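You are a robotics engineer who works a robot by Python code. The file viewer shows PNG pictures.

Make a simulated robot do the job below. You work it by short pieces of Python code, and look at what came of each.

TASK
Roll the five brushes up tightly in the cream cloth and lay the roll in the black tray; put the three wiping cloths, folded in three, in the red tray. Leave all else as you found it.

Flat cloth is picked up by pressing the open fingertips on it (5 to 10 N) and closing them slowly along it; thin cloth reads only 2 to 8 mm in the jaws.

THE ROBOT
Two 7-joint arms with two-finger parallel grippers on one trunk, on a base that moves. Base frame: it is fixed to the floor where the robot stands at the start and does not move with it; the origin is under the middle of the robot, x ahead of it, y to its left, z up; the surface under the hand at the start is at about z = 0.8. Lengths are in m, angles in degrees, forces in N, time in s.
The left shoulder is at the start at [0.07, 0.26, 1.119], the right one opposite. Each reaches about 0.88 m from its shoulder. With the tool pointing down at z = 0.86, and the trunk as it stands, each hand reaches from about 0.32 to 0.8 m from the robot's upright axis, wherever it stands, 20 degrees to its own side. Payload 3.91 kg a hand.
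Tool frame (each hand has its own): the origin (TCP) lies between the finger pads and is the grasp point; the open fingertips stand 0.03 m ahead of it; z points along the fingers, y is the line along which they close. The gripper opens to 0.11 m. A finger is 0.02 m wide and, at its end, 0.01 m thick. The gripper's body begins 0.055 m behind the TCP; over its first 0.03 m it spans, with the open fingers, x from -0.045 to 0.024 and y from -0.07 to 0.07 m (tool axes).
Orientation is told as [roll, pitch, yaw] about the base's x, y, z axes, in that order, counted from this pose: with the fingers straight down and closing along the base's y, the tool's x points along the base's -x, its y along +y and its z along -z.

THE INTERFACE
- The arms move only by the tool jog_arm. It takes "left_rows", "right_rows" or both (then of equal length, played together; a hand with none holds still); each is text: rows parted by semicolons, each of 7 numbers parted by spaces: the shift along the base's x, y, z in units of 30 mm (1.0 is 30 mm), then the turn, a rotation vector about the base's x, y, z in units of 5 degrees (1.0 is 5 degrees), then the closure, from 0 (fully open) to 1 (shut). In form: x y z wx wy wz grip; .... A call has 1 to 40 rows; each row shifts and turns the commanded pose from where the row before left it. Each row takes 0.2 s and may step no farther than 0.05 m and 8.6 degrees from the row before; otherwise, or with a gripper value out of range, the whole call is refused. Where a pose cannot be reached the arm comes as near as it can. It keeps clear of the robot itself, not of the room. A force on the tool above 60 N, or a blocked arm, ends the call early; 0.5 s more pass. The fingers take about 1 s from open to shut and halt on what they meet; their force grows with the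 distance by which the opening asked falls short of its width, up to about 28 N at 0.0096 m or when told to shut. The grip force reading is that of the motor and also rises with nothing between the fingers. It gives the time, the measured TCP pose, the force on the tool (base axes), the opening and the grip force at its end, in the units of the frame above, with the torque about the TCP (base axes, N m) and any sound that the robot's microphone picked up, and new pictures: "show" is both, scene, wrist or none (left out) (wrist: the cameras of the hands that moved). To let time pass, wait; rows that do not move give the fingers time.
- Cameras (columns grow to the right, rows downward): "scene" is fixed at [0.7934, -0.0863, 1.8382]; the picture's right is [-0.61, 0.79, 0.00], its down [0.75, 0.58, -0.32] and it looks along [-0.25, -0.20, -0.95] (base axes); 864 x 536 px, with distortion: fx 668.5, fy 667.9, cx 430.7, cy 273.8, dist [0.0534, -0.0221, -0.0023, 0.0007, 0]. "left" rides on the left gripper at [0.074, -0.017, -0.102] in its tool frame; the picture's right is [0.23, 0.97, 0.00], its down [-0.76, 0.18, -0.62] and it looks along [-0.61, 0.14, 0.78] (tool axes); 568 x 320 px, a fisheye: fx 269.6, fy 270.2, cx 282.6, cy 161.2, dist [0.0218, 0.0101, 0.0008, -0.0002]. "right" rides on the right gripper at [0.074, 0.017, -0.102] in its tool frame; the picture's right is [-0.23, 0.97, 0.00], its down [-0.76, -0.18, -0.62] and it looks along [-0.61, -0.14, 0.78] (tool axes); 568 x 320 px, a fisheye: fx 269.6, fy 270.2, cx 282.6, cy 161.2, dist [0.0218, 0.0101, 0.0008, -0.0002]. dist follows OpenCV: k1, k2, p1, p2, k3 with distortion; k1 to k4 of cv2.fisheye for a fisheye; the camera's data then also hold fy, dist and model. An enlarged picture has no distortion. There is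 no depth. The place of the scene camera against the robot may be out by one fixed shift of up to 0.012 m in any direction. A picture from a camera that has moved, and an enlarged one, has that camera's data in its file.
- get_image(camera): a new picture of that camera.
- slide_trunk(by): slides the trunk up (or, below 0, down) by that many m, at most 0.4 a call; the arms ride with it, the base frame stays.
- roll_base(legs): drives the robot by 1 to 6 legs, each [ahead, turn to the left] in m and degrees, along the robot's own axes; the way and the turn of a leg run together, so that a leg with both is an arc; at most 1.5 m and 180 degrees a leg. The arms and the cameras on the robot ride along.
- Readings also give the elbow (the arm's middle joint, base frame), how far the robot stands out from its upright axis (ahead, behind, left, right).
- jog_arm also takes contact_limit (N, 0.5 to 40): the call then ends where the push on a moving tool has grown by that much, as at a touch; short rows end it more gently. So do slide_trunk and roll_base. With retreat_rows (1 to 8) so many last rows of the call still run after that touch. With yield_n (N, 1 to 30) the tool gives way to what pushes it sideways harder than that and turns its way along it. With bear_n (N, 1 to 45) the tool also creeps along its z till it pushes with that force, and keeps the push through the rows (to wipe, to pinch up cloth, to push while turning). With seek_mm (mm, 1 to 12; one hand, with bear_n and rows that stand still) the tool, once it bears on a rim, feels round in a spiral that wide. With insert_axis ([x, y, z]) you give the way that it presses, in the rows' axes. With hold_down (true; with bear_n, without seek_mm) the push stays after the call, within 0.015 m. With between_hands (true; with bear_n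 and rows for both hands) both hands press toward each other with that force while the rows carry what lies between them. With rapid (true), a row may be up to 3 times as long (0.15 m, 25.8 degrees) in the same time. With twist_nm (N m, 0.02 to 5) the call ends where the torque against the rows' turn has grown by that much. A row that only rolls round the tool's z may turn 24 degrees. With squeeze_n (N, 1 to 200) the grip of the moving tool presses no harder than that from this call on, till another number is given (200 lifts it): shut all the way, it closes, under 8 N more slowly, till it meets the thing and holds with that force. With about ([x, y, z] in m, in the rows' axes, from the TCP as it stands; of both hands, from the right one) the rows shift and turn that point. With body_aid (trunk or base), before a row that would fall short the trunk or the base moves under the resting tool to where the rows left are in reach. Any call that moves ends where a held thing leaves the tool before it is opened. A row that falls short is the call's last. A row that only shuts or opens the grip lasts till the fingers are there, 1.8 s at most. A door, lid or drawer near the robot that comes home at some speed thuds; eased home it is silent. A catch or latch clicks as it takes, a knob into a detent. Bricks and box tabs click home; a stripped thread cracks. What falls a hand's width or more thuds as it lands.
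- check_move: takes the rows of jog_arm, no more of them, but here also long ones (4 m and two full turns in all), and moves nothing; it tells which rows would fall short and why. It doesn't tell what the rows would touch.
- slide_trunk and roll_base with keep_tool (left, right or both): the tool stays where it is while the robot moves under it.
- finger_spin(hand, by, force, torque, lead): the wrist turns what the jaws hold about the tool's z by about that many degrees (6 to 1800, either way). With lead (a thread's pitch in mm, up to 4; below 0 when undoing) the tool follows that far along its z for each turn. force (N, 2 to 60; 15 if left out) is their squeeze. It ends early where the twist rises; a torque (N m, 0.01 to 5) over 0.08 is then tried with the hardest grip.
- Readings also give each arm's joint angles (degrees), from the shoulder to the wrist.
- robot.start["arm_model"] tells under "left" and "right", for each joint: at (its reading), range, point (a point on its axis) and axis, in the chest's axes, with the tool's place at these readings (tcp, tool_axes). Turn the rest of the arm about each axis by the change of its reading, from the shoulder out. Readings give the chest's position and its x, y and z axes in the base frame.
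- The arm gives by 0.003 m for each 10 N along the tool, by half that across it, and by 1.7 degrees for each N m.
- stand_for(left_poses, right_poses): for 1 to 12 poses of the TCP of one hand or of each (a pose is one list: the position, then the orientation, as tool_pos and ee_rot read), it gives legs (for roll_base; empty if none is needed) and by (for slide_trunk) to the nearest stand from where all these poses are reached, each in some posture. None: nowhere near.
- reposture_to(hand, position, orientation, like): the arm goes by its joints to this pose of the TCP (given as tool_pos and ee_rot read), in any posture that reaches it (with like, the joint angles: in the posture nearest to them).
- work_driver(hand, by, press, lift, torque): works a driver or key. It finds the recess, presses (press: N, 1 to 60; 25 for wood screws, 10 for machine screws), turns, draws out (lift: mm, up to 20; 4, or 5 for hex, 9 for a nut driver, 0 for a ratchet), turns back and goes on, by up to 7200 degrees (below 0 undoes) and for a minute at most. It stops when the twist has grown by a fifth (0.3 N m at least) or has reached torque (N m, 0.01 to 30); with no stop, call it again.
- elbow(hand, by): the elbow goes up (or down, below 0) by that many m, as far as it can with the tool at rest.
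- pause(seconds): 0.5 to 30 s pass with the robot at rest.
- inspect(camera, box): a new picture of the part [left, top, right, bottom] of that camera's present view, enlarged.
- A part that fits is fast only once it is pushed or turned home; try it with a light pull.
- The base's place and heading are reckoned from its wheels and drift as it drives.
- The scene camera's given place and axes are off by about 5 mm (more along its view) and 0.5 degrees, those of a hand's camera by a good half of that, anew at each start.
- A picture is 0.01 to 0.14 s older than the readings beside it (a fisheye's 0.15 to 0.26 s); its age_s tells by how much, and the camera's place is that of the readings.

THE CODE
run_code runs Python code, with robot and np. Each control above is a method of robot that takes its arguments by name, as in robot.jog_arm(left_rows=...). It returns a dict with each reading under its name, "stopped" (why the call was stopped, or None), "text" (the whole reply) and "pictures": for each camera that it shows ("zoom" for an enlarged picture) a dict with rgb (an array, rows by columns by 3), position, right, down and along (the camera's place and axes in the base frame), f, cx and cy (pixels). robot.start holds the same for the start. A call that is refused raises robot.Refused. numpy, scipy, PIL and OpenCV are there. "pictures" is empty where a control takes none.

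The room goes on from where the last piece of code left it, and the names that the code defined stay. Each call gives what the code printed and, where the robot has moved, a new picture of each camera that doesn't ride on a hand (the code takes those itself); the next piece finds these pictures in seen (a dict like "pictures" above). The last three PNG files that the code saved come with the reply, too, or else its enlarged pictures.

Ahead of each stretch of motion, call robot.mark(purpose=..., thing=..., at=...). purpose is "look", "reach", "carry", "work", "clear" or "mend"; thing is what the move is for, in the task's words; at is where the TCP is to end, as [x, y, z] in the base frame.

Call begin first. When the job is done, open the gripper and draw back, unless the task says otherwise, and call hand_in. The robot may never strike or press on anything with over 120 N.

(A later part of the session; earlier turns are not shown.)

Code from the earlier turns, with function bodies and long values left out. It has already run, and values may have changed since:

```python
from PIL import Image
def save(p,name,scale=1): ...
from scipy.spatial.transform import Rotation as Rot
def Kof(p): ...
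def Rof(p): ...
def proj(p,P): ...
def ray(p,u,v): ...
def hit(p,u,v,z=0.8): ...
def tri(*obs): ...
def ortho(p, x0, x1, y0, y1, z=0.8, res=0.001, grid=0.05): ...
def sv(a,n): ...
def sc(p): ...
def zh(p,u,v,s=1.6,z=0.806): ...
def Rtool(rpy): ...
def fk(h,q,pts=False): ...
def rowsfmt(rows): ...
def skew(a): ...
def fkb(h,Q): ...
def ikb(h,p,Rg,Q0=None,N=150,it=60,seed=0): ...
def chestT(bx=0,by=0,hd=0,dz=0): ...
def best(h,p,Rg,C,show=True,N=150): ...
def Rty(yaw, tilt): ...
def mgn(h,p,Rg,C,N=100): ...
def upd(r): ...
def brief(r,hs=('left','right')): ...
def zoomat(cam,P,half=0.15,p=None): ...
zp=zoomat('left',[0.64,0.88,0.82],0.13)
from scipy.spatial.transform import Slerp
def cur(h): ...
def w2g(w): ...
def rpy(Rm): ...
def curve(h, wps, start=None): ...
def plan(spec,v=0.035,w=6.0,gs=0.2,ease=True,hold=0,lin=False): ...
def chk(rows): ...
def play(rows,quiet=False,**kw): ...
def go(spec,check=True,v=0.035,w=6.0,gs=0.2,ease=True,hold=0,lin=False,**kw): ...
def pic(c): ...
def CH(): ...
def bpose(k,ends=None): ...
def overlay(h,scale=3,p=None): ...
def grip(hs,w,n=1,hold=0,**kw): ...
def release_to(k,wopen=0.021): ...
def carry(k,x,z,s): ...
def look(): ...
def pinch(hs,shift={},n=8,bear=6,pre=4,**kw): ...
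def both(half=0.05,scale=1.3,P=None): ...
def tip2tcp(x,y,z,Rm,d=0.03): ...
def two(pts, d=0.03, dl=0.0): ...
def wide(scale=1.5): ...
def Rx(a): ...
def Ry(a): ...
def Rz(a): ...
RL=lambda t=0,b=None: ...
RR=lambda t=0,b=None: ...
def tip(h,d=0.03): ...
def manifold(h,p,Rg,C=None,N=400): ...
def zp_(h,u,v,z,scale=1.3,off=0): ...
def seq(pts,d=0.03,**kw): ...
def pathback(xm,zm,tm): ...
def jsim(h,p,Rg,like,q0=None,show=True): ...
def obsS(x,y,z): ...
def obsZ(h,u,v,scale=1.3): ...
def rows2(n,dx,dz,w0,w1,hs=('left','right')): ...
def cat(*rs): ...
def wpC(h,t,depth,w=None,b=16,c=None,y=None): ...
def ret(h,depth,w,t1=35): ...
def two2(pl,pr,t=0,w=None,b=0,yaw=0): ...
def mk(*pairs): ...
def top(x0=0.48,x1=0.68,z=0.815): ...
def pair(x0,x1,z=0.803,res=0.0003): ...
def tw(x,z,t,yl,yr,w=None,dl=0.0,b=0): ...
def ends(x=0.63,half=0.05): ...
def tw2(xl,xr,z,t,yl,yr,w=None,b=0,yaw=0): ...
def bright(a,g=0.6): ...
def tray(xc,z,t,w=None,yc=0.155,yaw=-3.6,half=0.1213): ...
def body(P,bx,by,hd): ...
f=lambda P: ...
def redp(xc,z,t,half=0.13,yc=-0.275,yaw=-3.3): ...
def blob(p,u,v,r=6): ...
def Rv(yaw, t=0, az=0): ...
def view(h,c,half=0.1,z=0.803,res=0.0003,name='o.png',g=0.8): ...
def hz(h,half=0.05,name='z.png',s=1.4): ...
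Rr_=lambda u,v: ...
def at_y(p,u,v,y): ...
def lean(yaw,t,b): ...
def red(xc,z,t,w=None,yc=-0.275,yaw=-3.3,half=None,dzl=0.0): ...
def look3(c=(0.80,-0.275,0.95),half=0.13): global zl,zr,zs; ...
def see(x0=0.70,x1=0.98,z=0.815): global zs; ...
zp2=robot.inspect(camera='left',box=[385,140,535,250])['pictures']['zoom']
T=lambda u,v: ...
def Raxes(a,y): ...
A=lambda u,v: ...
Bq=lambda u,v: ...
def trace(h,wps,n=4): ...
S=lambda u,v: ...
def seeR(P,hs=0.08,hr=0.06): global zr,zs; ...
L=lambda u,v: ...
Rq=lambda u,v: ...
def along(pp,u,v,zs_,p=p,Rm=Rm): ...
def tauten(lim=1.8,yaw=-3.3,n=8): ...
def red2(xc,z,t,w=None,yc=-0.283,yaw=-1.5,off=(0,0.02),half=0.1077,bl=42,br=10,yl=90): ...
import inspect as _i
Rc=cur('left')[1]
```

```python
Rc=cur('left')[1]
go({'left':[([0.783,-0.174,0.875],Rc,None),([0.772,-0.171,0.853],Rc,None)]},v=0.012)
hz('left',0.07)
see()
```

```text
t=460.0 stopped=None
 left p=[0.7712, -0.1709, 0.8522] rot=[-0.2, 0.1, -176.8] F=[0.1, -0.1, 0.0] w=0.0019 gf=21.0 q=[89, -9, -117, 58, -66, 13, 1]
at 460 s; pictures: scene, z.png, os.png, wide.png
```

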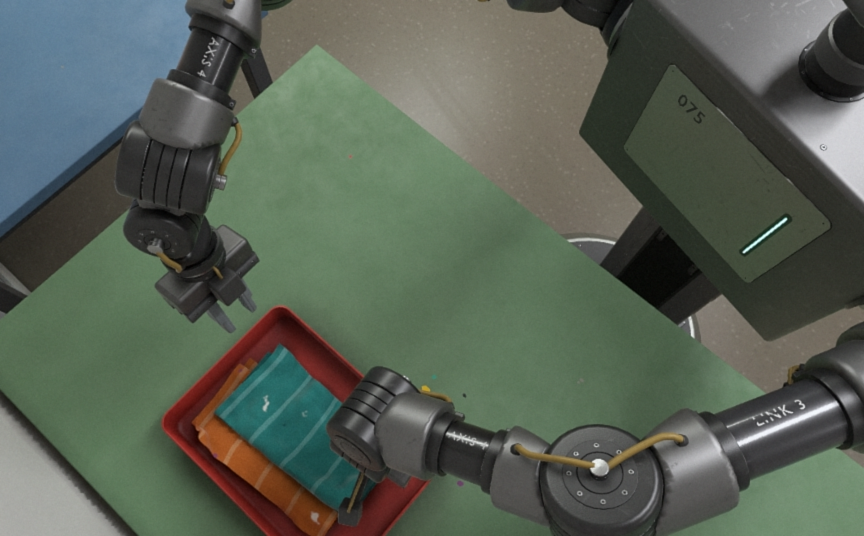

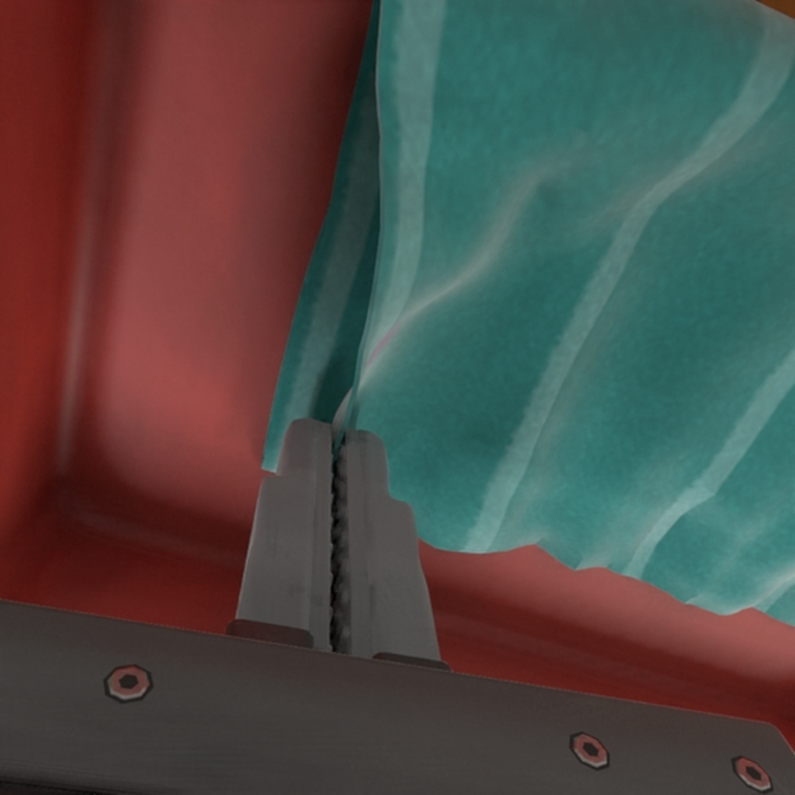

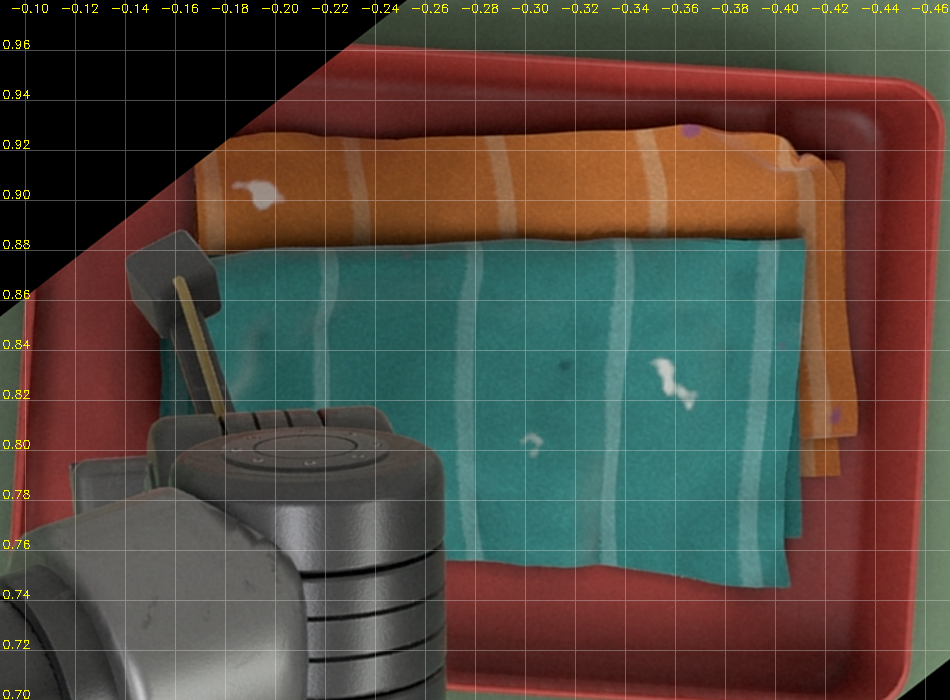

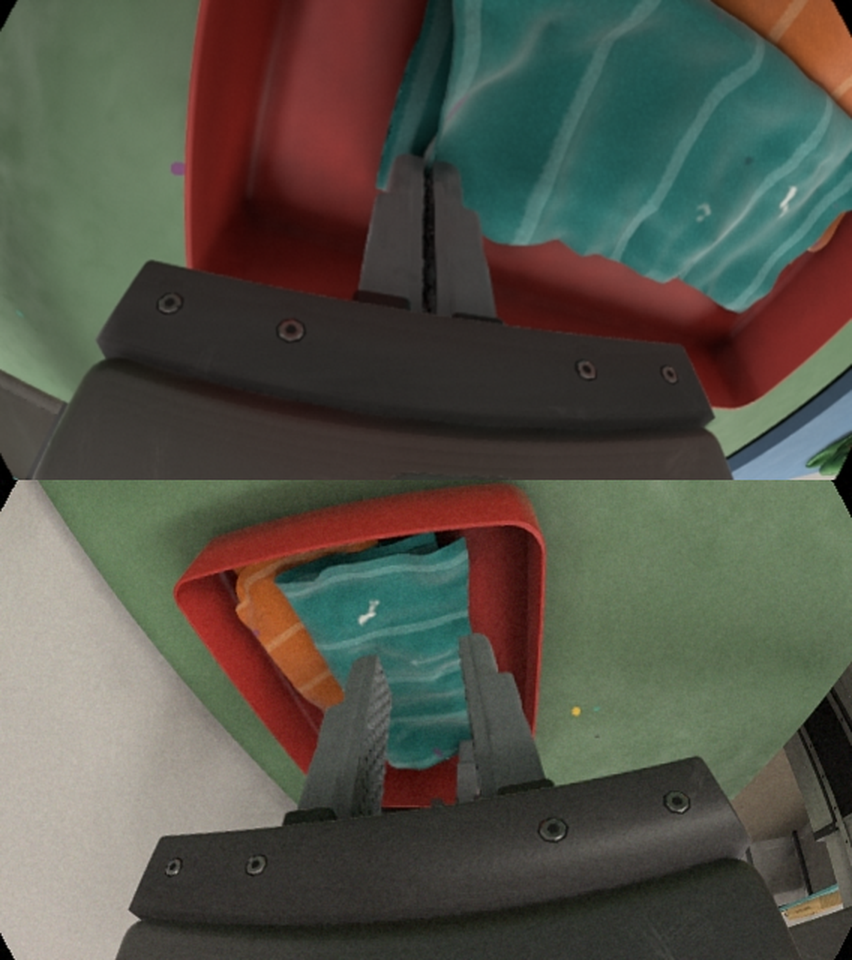

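```python
robot.mark(purpose='clear',thing='teal wiping cloth',at=[0.772,-0.152,0.90])
Rc=cur('left')[1]
go({'left':[([0.772,-0.161,0.853],Rc,0.024)]},v=0.004,gs=0.06,hold=1)
go({'left':[([0.772,-0.153,0.858],Rc,0.028),([0.772,-0.148,0.90],Rc,0.028)]},v=0.012)
hz('left',0.09)
see()
```

```text
t=461.8 stopped=None
 left p=[0.7725, -0.161, 0.8532] rot=[-0.2, 0.1, -176.9] F=[0.0, -0.1, 0.1] w=0.0248 gf=0.1 q=[90, -7, -117, 61, -66, 12, 1]
t=463.5 stopped=None
 left p=[0.7721, -0.1483, 0.8998] rot=[-0.1, 0.3, -176.9] F=[-0.1, 0.1, -0.1] w=0.0279 gf=0.0 q=[94, -3, -113, 69, -70, 12, 4]
at 464 s; pictures: scene, z.png, os.png, wide.png
```

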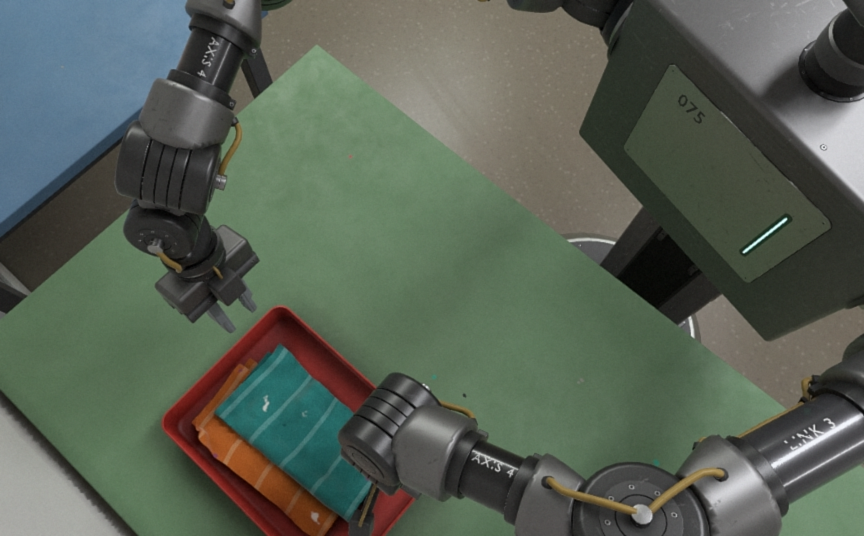

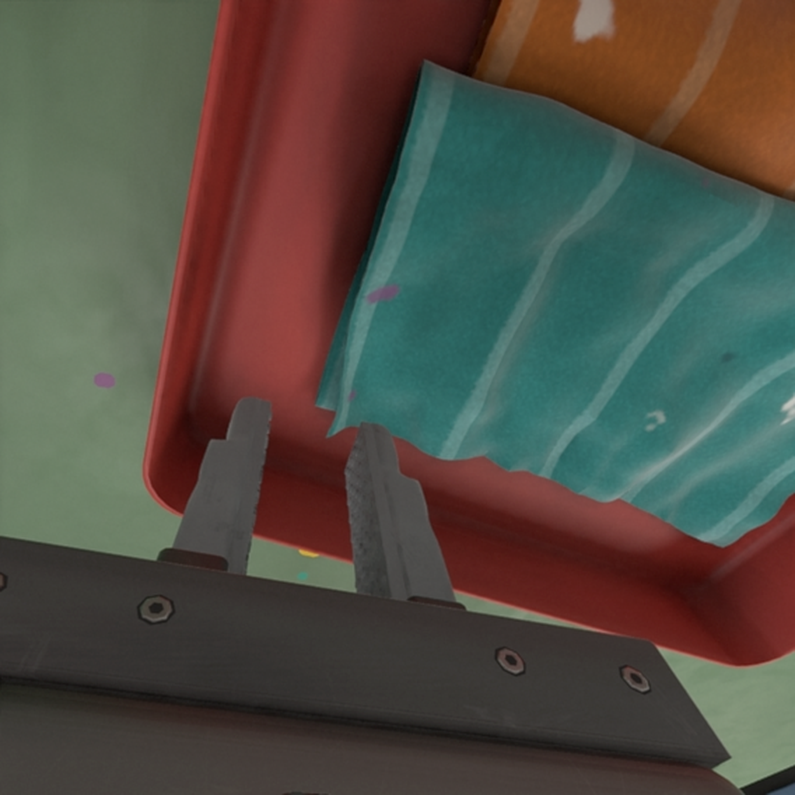

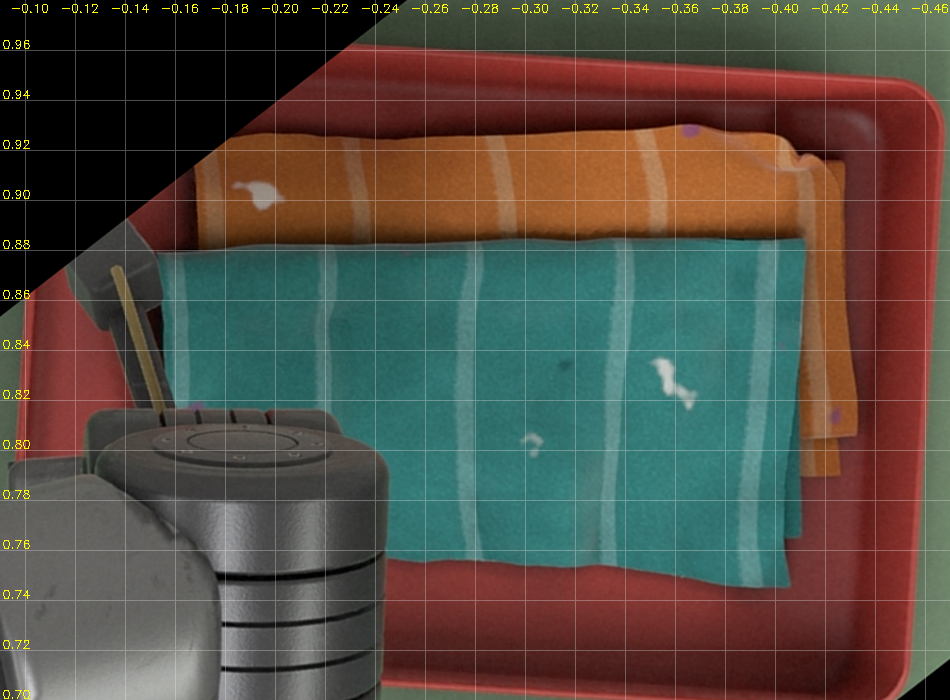

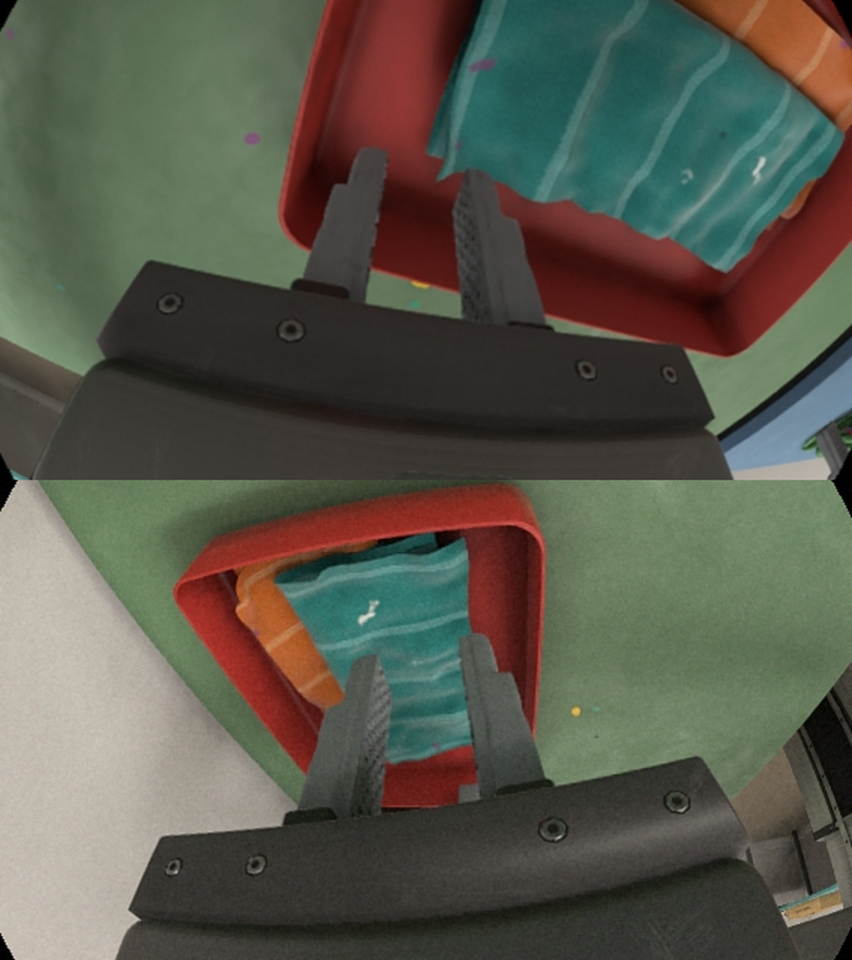

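```python
save(zp,'a.png',1.6);save(zp2,'b.png',2)
print(zp['position'],zp2['position'],zp['rgb'].shape,zp2['rgb'].shape)
```

```text
[ 0.5782 -0.0333  1.3573] [0.4516 0.5486 1.0409] (568, 568, 3) (568, 568, 3)
at 464 s; pictures: a.png, b.png
```

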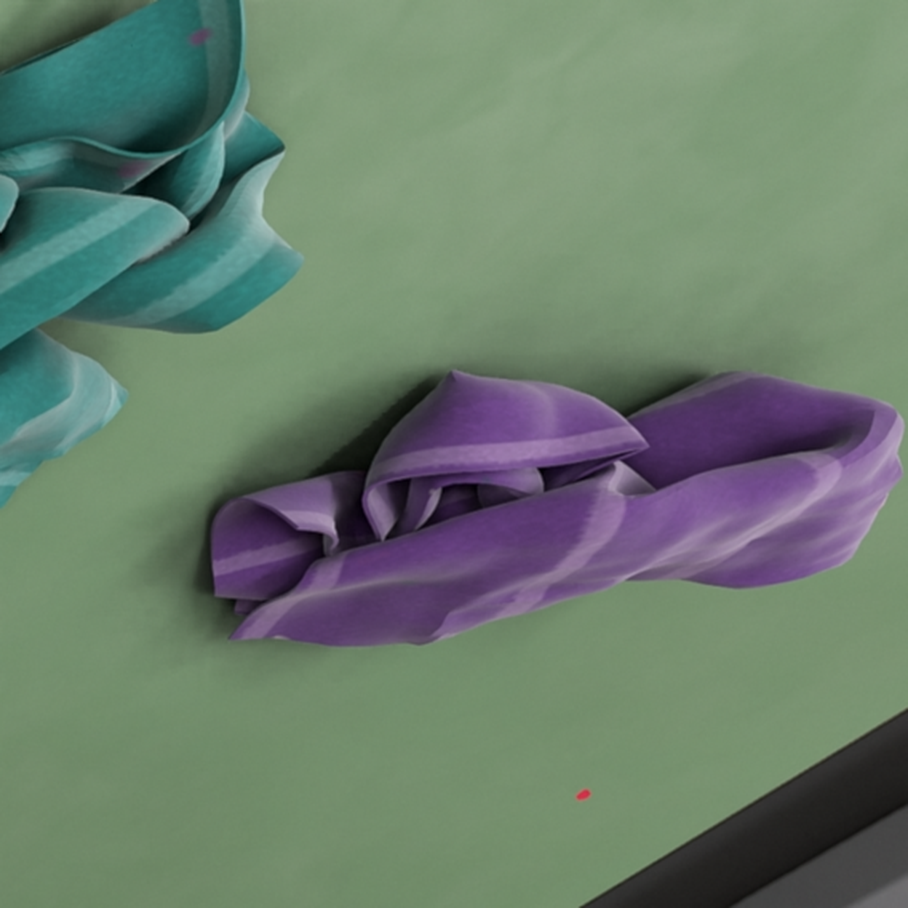

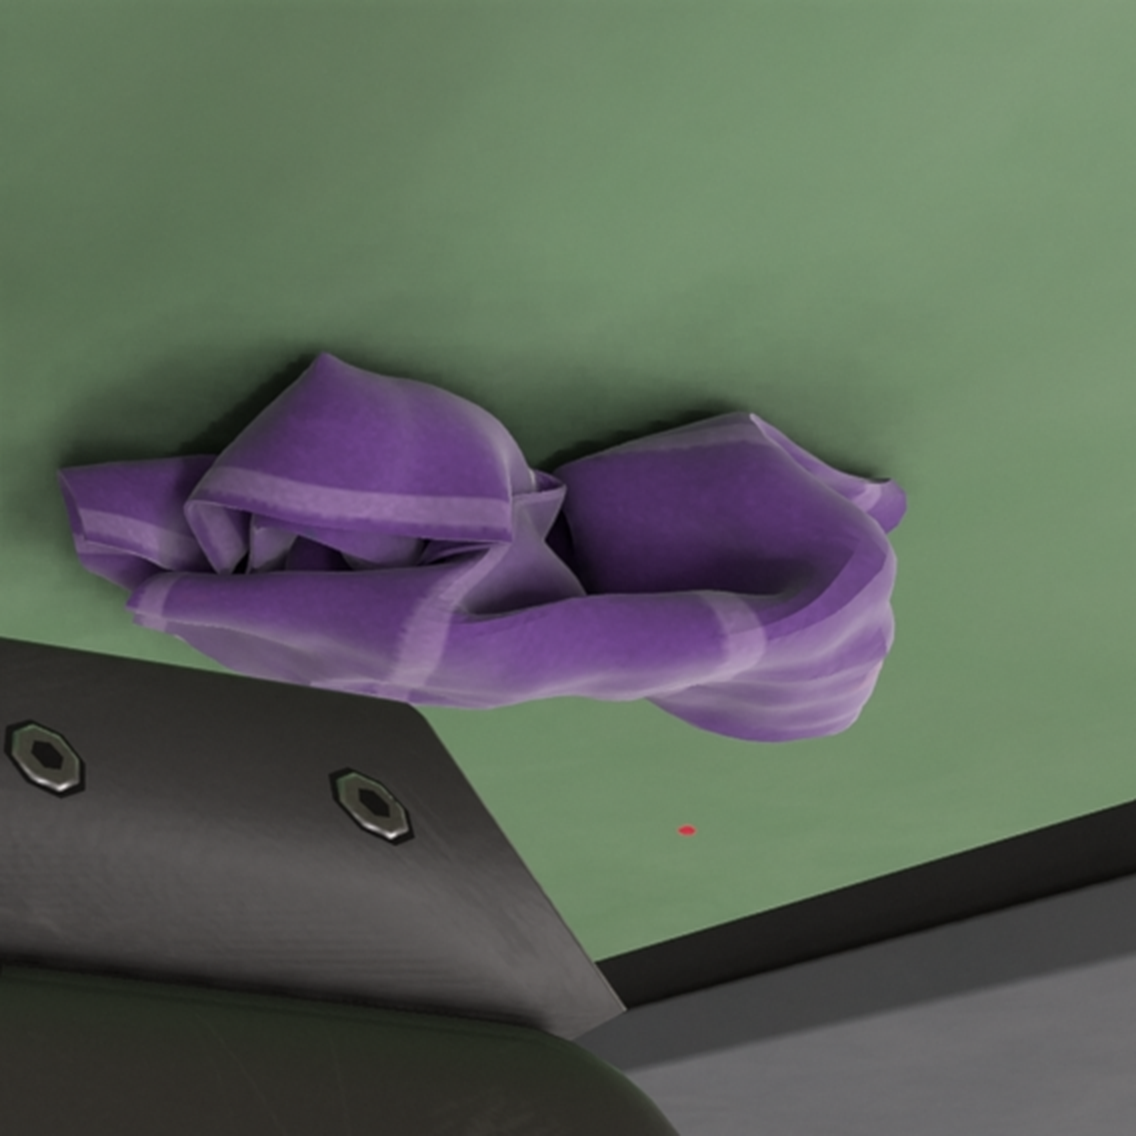

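```python
F={'A':((230,638),(133,616)),'B':((455,371),(325,353)),'C':((648,447),(513,541)),'D':((365,497),(188,502)),'E':((215,512),(58,470)),'F':((742,372),(752,414)),'G':((382,540),(222,573)),'red':((583,795),(686,830))}
for k,(a,b) in F.items():
    print(k,tri((zp,a[0]/1.6,a[1]/1.6),(zp2,b[0]/2,b[1]/2)))
sv(bright(ortho(zp2,0.52,0.78,0.70,1.08,z=0.82,res=0.0004,grid=0.02),0.8),'o.png')
sv(bright(ortho(zp,0.52,0.78,0.70,1.08,z=0.82,res=0.0004,grid=0.02),0.8),'o2.png')
print(CH())
```

```text
A (array([0.710541  , 0.81078732, 0.80948443]), [0.0021, 0.0021])
B (array([0.59702866, 0.7815905 , 0.80777704]), [0.0018, 0.0018])
C (array([0.60191412, 0.81908565, 0.85025322]), [0.0014, 0.0014])
D (array([0.64320564, 0.77266617, 0.82614487]), [0.0027, 0.0027])
E (array([0.66525056, 0.75350903, 0.80420916]), [0.0022, 0.0022])
F (array([0.5725197 , 0.88318245, 0.81113651]), [0.0024, 0.0024])
G (array([0.65590588, 0.79010259, 0.83344831]), [0.0011, 0.0011])
red (array([0.74343479, 1.07305963, 0.80298935]), [0.001, 0.001])
(array([0.2218, 0.0016, 1.2195]), array([[ 9.552e-01,  2.960e-01,  2.000e-04],
       [-2.960e-01,  9.552e-01, -2.000e-04],
       [-2.000e-04,  1.000e-04,  1.000e+00]]))
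at 464 s; pictures: o.png, o2.png
```

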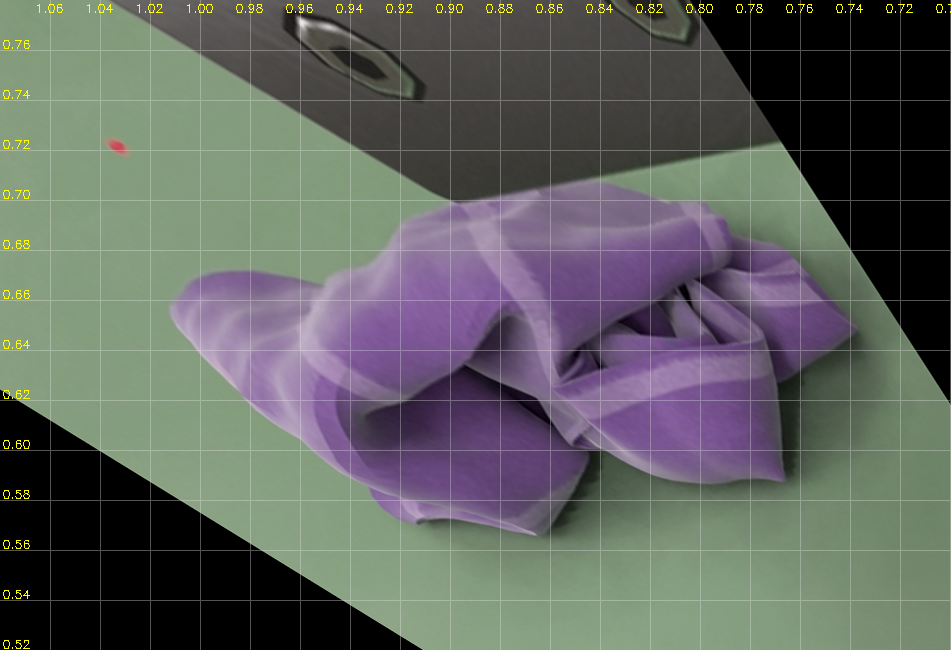

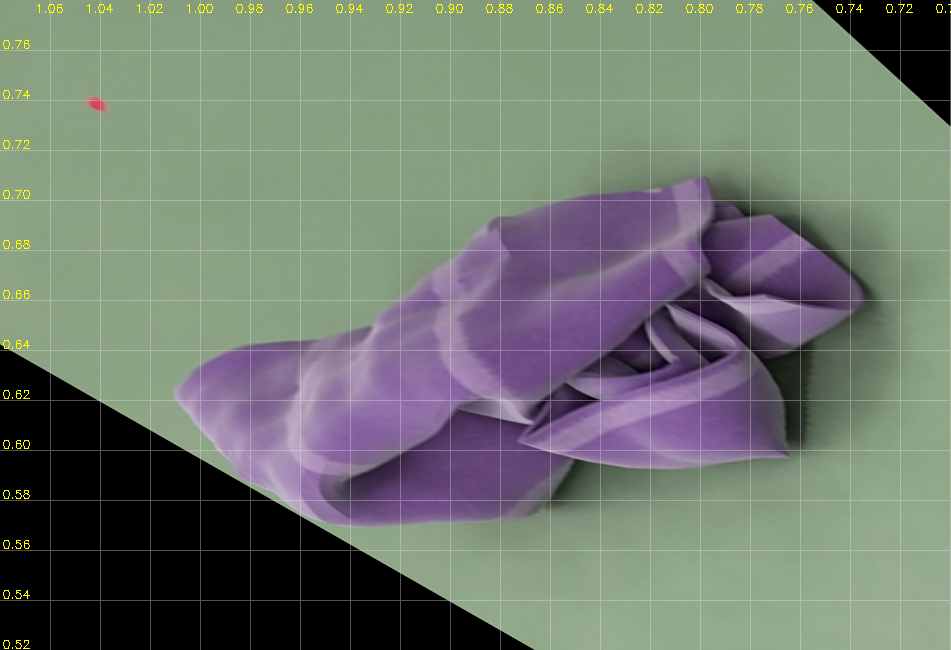

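```python
C=CH()
for t in (10,20,30,40):
  for yaw in (-30,15,60,105,150,195,240,285):
    Rg=Rv(yaw,t,240)
    b=best('left',tip2tcp(0.705,0.815,0.803,Rg),Rg,C,N=80)
    print(t,yaw,b)
```

```text
10 -30 (33, [23, 53, 65, 36, 21, -82, -110], [0.55, 0.51, 1.04])
10 15 (33, [13, 56, 70, 35, -25, -81, -21], [0.51, 0.53, 1.04])
10 60 (32, [14, 55, 70, 37, -21, -83, 19], [0.52, 0.53, 1.04])
10 105 (33, [24, 54, 65, 35, 25, -81, 21], [0.55, 0.51, 1.04])
10 150 (32, [13, 57, 70, 34, -28, -80, 117], [0.51, 0.53, 1.04])
10 195 (32, [22, 53, 65, 37, 18, -83, 118], [0.55, 0.51, 1.03])
10 240 (25, [29, 55, 64, 30, 34, -78, 147], [0.56, 0.51, 1.06])
10 285 (33, [13, 56, 70, 35, -26, -81, -110], [0.51, 0.53, 1.04])
20 -30 (47, [53, 89, -100, 51, -37, 12, 53], [0.5, 0.58, 1.19])
20 15 (47, [47, 89, -94, 51, -37, 12, 98], [0.5, 0.58, 1.19])
20 60 (38, [5, 50, 73, 50, -38, -77, 38], [0.48, 0.51, 1.0])
20 105 (40, [3, 51, 72, 48, -44, -74, 90], [0.48, 0.52, 1.01])
20 150 (45, [35, 89, -81, 51, -37, 11, -127], [0.5, 0.58, 1.19])
20 195 (47, [51, 89, -98, 51, -37, 12, -82], [0.5, 0.58, 1.19])
20 240 (47, [52, 89, -99, 51, -37, 12, -37], [0.5, 0.58, 1.19])
20 285 (47, [50, 89, -96, 51, -37, 12, 8], [0.5, 0.58, 1.19])
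30 -30 (53, [39, 94, -92, 65, -26, -4, 61], [0.48, 0.59, 1.21])
30 15 (53, [37, 94, -90, 65, -25, -4, 107], [0.48, 0.59, 1.21])
30 60 (46, [24, 38, 76, 62, 38, -69, -45], [0.56, 0.44, 0.97])
30 105 (43, [21, 37, 74, 64, 31, -72, 10], [0.54, 0.44, 0.96])
30 150 (53, [41, 94, -94, 65, -26, -4, -119], [0.48, 0.59, 1.21])
30 195 (53, [41, 94, -94, 65, -26, -4, -74], [0.48, 0.59, 1.21])
30 240 (53, [34, 94, -87, 65, -25, -3, -28], [0.48, 0.59, 1.21])
30 285 (53, [32, 94, -86, 65, -25, -3, 17], [0.48, 0.59, 1.21])
40 -30 (55, [-11, 40, 65, 71, -29, -60, -41], [0.41, 0.49, 0.95])
40 15 (54, [-9, 39, 66, 72, -28, -61, 0], [0.41, 0.49, 0.94])
40 60 (54, [-9, 39, 66, 72, -28, -61, 45], [0.41, 0.49, 0.94])
40 105 (54, [26, 31, 84, 72, 28, -61, 0], [0.56, 0.4, 0.94])
40 150 (54, [28, 31, 85, 71, 30, -60, 41], [0.57, 0.4, 0.95])
40 195 (54, [26, 31, 84, 72, 28, -61, 91], [0.56, 0.4, 0.94])
40 240 (52, [29, 95, -89, 73, -16, -18, -24], [0.48, 0.59, 1.22])
40 285 (54, [-11, 40, 65, 71, -30, -60, -86], [0.41, 0.49, 0.95])
at 464 s; pictures: none, as the robot has not moved
```

```python
Rw=lean(90,0,55)
wl=[([0.765,0.03,0.965],Rv(185,6,170),0.035),([0.73,0.42,0.985],Rv(190,14,215),0.035),([0.685,0.775,0.945],Rv(195,22,240),0.035)]
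trace('left',wl)
pr,Rr=cur('right');pw=tip2tcp(0.63,-0.385,0.98,Rw)
wr=[(pr+(pw-pr)*s,Slerp([0,1],Rot.from_matrix([Rr,Rw]))(s).as_matrix(),0.028+0.012*s) for s in (0.2,0.6,1)]
rows=plan({'left':wl,'right':wr},v=0.045);print(len(rows['left']));print(chk(rows))
```

```text
[0.76 0.03 0.96] [ 103.   26. -109.  110.  -74.    1.   15.]
  lost at [0.73 0.42 0.98]
23
left hand would fall short: row 14, 15, 16, 17, 18, 19, 20, 21, 22, 23 (row 14: joint 3, 5 at its end (1 is at the shoulder); short by 0.016 m and 0.0 degrees; another posture of the arm reaches the last pose; with body_aid the robot looks for a place from which the rows are in reach)
at 464 s; pictures: scene
```

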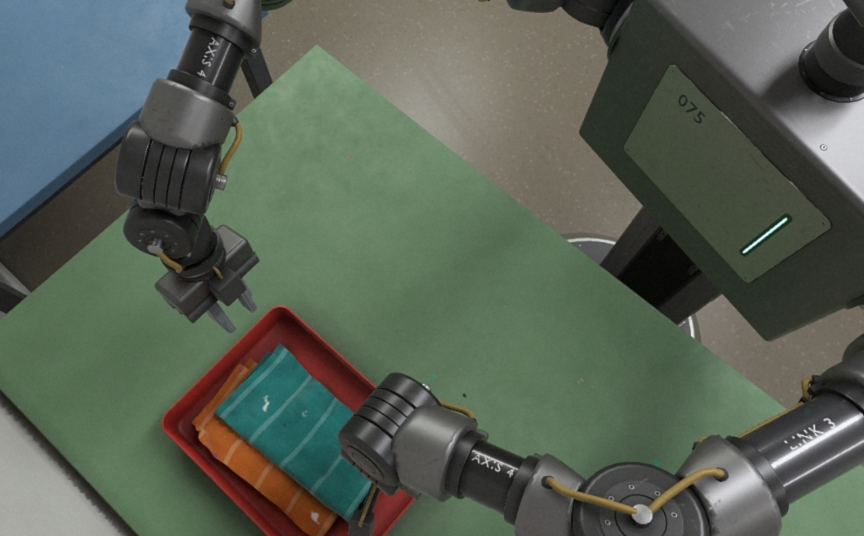

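```python
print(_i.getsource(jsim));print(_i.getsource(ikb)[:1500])
print([ (j['range']) for j in robot.start['arm_model']['left']['joints']] if 'joints' in robot.start['arm_model']['left'] else robot.start['arm_model']['left'])
for mid in [(Rv(190,12,90),Rv(195,20,125),Rv(200,18,190)),(Rv(190,12,110),Rv(195,22,150),Rv(200,22,200)),(Rv(190,15,130),Rv(195,25,170),Rv(200,25,210))]:
    wl=[([0.79,0.10,0.96],mid[0],0.035),([0.76,0.42,0.96],mid[1],0.035),([0.72,0.63,0.955],mid[2],0.035),([0.685,0.775,0.945],Rv(200,22,235),0.035)]
    trace('left',wl)
    print(chk(plan({'left':wl},v=0.045)))
```

```text
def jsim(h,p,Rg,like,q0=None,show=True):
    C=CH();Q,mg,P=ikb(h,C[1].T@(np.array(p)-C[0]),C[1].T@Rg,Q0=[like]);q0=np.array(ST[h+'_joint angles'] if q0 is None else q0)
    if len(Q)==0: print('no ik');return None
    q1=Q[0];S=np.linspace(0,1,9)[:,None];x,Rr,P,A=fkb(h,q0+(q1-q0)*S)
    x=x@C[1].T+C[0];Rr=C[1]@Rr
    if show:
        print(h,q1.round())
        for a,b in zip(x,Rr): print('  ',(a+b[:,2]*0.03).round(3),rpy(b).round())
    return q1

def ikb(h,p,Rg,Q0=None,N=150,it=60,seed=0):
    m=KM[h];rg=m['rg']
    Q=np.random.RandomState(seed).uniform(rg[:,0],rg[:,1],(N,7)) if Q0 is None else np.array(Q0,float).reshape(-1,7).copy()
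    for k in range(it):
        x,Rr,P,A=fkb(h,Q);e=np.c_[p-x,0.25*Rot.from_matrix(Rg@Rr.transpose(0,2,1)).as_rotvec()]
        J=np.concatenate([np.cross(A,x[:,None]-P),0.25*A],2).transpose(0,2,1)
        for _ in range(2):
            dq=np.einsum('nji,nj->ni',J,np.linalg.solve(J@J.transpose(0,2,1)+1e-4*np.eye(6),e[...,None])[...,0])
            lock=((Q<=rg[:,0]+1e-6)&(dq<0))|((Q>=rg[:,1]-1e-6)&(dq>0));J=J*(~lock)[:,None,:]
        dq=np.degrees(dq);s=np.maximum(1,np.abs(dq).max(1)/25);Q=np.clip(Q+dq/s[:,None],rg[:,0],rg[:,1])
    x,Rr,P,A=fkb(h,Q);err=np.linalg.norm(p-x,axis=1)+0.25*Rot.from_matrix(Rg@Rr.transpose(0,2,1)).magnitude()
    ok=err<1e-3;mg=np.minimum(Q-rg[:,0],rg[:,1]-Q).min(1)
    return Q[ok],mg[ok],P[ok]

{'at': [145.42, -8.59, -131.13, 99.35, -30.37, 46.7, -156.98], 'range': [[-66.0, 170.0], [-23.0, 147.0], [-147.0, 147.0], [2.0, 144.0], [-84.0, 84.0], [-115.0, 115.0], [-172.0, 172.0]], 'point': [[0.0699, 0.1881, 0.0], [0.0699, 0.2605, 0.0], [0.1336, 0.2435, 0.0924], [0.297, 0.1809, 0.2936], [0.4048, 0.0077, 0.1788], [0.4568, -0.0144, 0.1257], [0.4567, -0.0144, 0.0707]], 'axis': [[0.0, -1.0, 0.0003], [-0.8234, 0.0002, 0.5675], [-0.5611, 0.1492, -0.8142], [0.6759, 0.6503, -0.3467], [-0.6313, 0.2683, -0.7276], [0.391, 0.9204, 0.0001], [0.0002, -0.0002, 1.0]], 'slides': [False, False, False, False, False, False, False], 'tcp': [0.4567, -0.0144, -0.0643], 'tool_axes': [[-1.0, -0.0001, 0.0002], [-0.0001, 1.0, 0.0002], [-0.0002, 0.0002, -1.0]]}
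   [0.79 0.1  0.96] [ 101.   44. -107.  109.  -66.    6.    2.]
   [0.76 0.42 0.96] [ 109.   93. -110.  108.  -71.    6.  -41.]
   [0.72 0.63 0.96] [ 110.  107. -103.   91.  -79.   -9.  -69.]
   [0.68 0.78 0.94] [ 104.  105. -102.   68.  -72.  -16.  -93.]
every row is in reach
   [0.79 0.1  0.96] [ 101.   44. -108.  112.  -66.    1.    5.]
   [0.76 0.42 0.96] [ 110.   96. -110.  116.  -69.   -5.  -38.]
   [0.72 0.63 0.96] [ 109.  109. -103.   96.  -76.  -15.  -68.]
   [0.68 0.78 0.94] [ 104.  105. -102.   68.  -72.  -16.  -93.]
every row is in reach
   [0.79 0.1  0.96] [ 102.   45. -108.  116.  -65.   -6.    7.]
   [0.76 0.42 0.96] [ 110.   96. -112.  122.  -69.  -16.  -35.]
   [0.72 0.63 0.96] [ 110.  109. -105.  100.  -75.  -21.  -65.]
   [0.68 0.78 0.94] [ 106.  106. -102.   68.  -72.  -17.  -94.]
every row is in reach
at 464 s; pictures: scene
```

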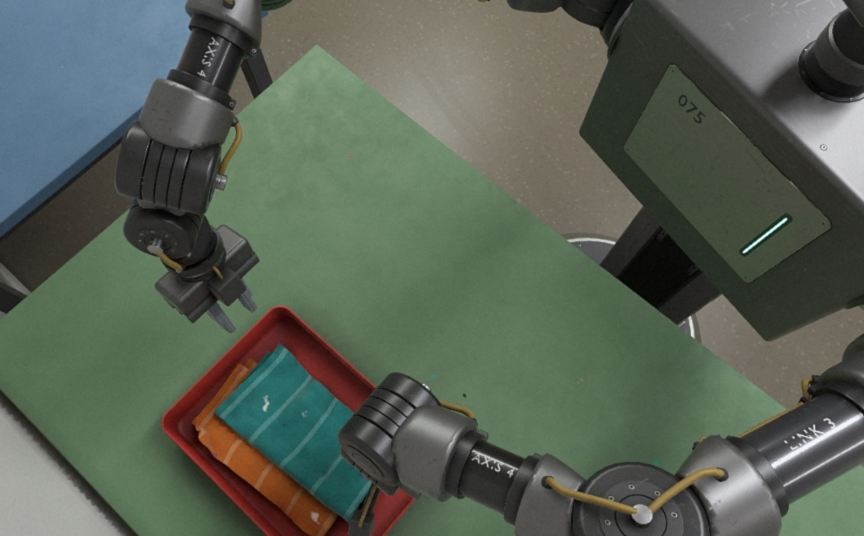

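```python
wl=[([0.79,0.10,0.96],Rv(190,12,110),0.035),([0.765,0.42,0.96],Rv(195,22,150),0.035),([0.74,0.63,0.955],Rv(200,22,200),0.035),([0.715,0.775,0.94],Rv(200,22,232),0.035)]
wr=[(pr+(pw-pr)*s,Slerp([0,1],Rot.from_matrix([Rr,Rw]))(s).as_matrix(),0.028+0.012*s) for s in (0.3,0.65,0.88,1)]
robot.mark(purpose='reach',thing='purple wiping cloth',at=[0.715,0.775,0.94])
go({'left':wl,'right':wr},v=0.045)
p1=pic('left');save(p1,'l.png',1.6)
zq1=zoomat('left',[0.66,0.85,0.82],0.15);save(zq1,'z.png',1.8)
```

```text
t=468.6 stopped=None
 left p=[0.715, 0.776, 0.9399] rot=[-11.8, 18.2, -161.8] F=[-0.3, 0.0, 0.0] w=0.0347 gf=0.0 q=[95, 100, -100, 63, -66, -10, -91]
 right p=[0.6304, -0.4091, 0.9975] rot=[-0.2, -54.9, 90.0] F=[0.0, 0.2, -0.3] w=0.04 gf=0.1 q=[96, 52, -111, 89, -47, 54, 34]
at 469 s; pictures: scene, l.png, z.png
```

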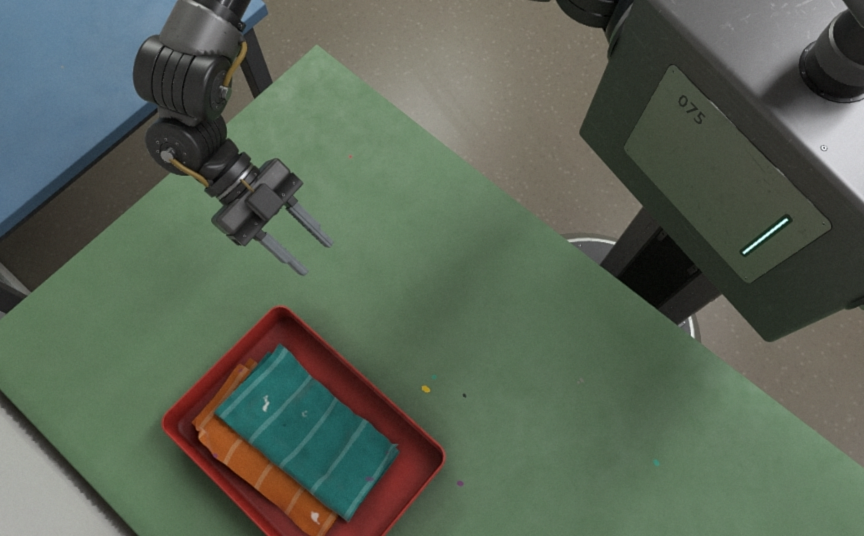

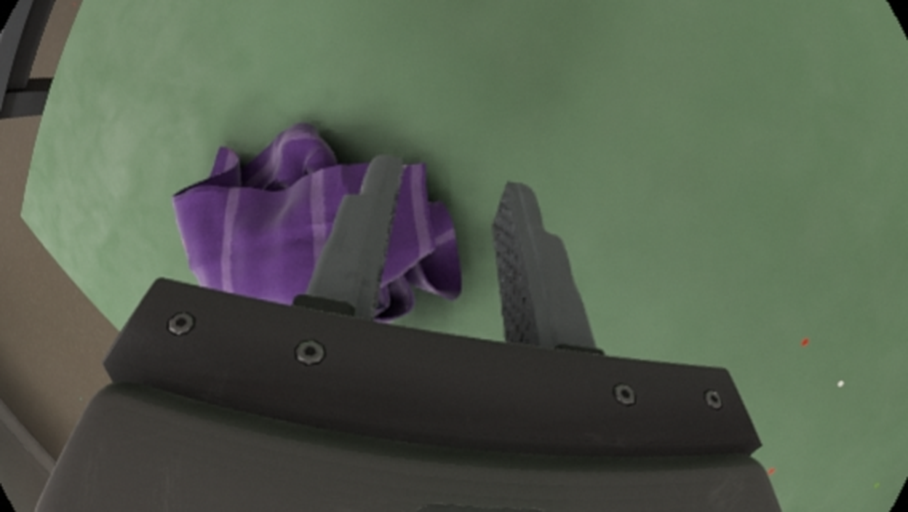

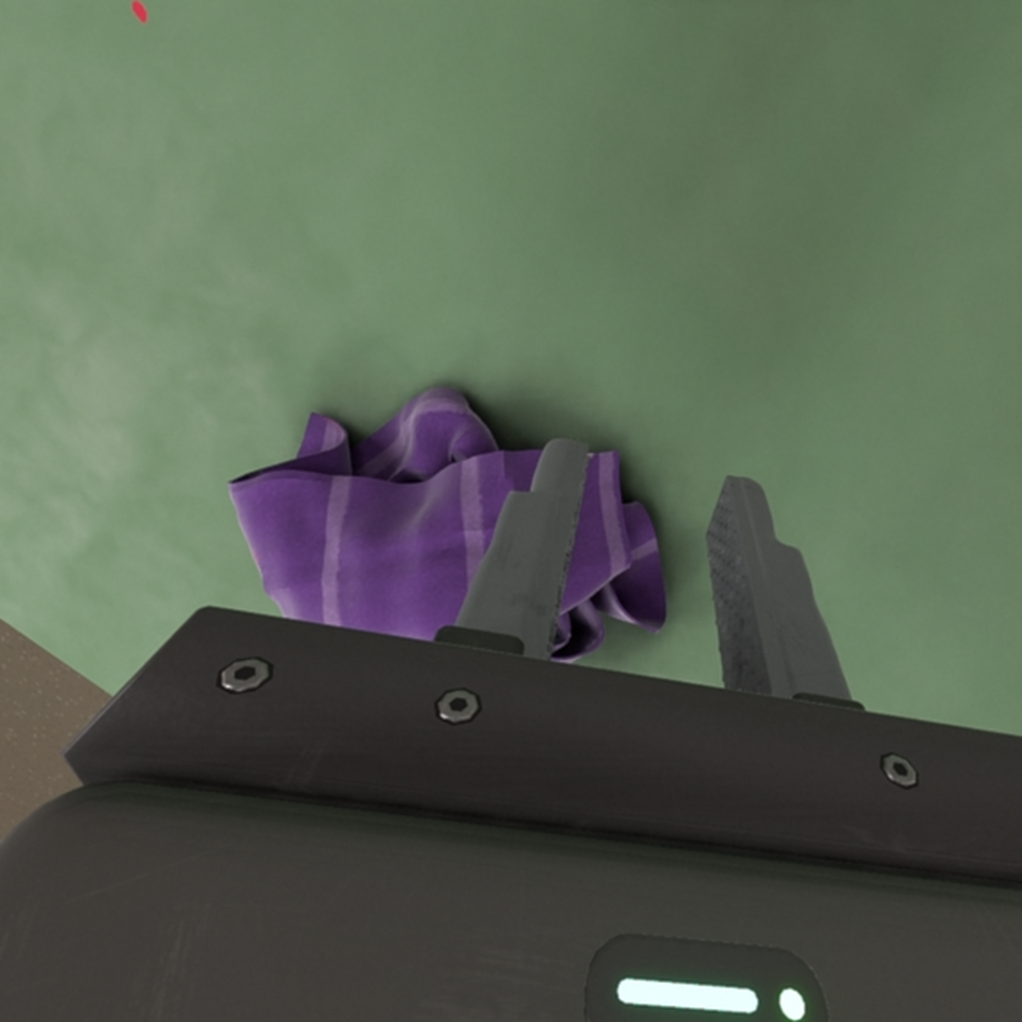

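```python
zq2=zoomat('left',[0.70,0.82,0.815],0.06);a=bright(zq2['rgb'],0.75);Image.fromarray(a).resize((1022,1022),Image.LANCZOS).save('z.png')
print(tri((zp,230/1.6,638/1.6),(zq1,618/1.8,451/1.8)))
print(tri((zp2,133/2,616/2),(zq1,618/1.8,451/1.8)))
sv(bright(ortho(zq1,0.60,0.80,0.72,1.04,z=0.82,res=0.0003,grid=0.02),0.8),'o.png')
```

```text
(array([0.70886856, 0.80571318, 0.81559452]), [0.0012, 0.0012])
(array([0.70678485, 0.80651576, 0.81070174]), [0.0, 0.0])
at 469 s; pictures: z.png, o.png
```

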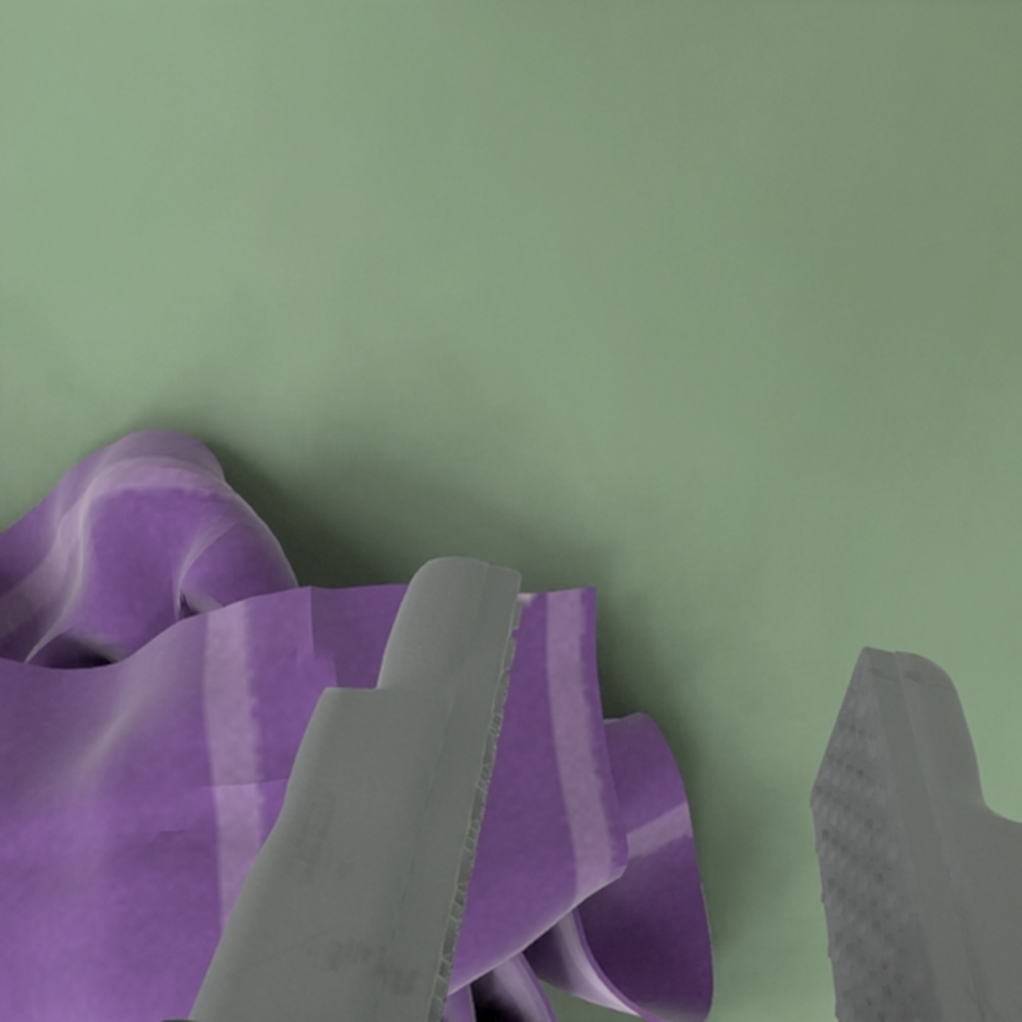

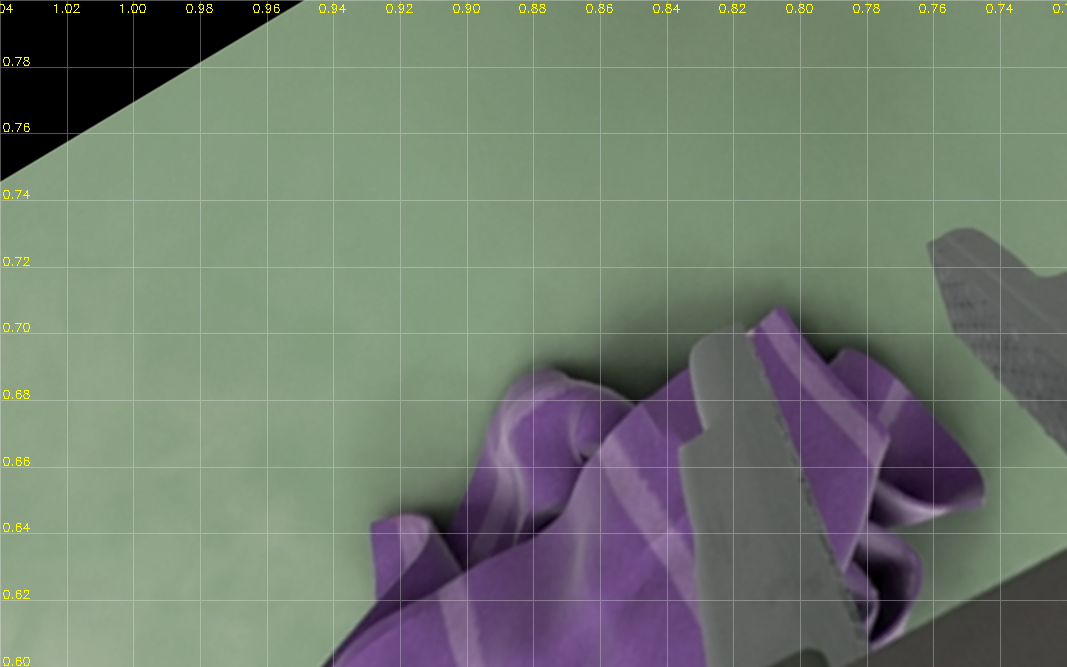

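```python
s=1022/568
print('kink',tri((zp,420/1.6,645/1.6),(zq2,310/s,587/s)))
print('stain',tri((zp,280/1.6,638/1.6),(zq2,524/s,597/s)))
print('bend',tri((zp,300/1.6,588/1.6),(zq2,627/s,872/s)))
print('bend2',tri((zp2,128/2,600/2),(zq2,627/s,872/s)))
print('low fold',tri((zp,237/1.6,612/1.6),(zq2,640/s,712/s)),tri((zp,215/1.6,597/1.6),(zq2,640/s,712/s)))
def crop(p,P,r,S=8,g=0.7):
    u,v=proj(p,np.array(P));a=bright(p['rgb'],g);im=Image.fromarray(a).crop((int(u-r),int(v-r),int(u+r),int(v+r)));print(int(u-r),int(v-r));return im.resize((2*r*S,2*r*S),Image.LANCZOS)
crop(zp,[0.695,0.8,0.815],70,7).save('a.png');crop(zp2,[0.695,0.8,0.815],70,7).save('b.png')
```

```text
kink (array([0.68741509, 0.84063045, 0.84428728]), [0.0007, 0.0007])
stain (array([0.70210475, 0.81395196, 0.82375033]), [0.0012, 0.0012])
bend (array([0.67783877, 0.77281573, 0.84018846]), [0.0017, 0.0017])
bend2 (array([0.67420781, 0.77323025, 0.83494058]), [0.0002, 0.0002])
low fold (array([0.69676952, 0.78662569, 0.82174277]), [0.0012, 0.0012]) (array([0.69490631, 0.78662129, 0.81129561]), [0.0018, 0.0018])
Traceback (most recent call last):
  File "code190", line 9, in <module>
    crop(zp,[0.695,0.8,0.815],70,7).save('a.png');crop(zp2,[0.695,0.8,0.815],70,7).save('b.png')
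    ~~~~^^^^^^^^^^^^^^^^^^^^^^^^^^^
  File "code190", line 8, in crop
    u,v=proj(p,np.array(P));a=bright(p['rgb'],g);im=Image.fromarray(a).crop((int(u-r),int(v-r),int(u+r),int(v+r)));print(int(u-r),int(v-r));return im.resize((2*r*S,2*r*S),Image.LANCZOS)
    ^^^
ValueError: not enough values to unpack (expected 2, got 1)
at 469 s; pictures: none, as the robot has not moved
```

```python
def crop(p,P,r,S=8,g=0.7):
    u,v=proj(p,np.array(P))[0];a=bright(p['rgb'],g);im=Image.fromarray(a).crop((int(u-r),int(v-r),int(u+r),int(v+r)));print(int(u-r),int(v-r));return im.resize((2*r*S,2*r*S),Image.LANCZOS)
crop(zp,[0.69,0.8,0.82],70,7).save('a.png');crop(zp2,[0.69,0.8,0.82],70,7).save('b.png')
```

```text
103 305
9 234
at 469 s; pictures: a.png, b.png
```

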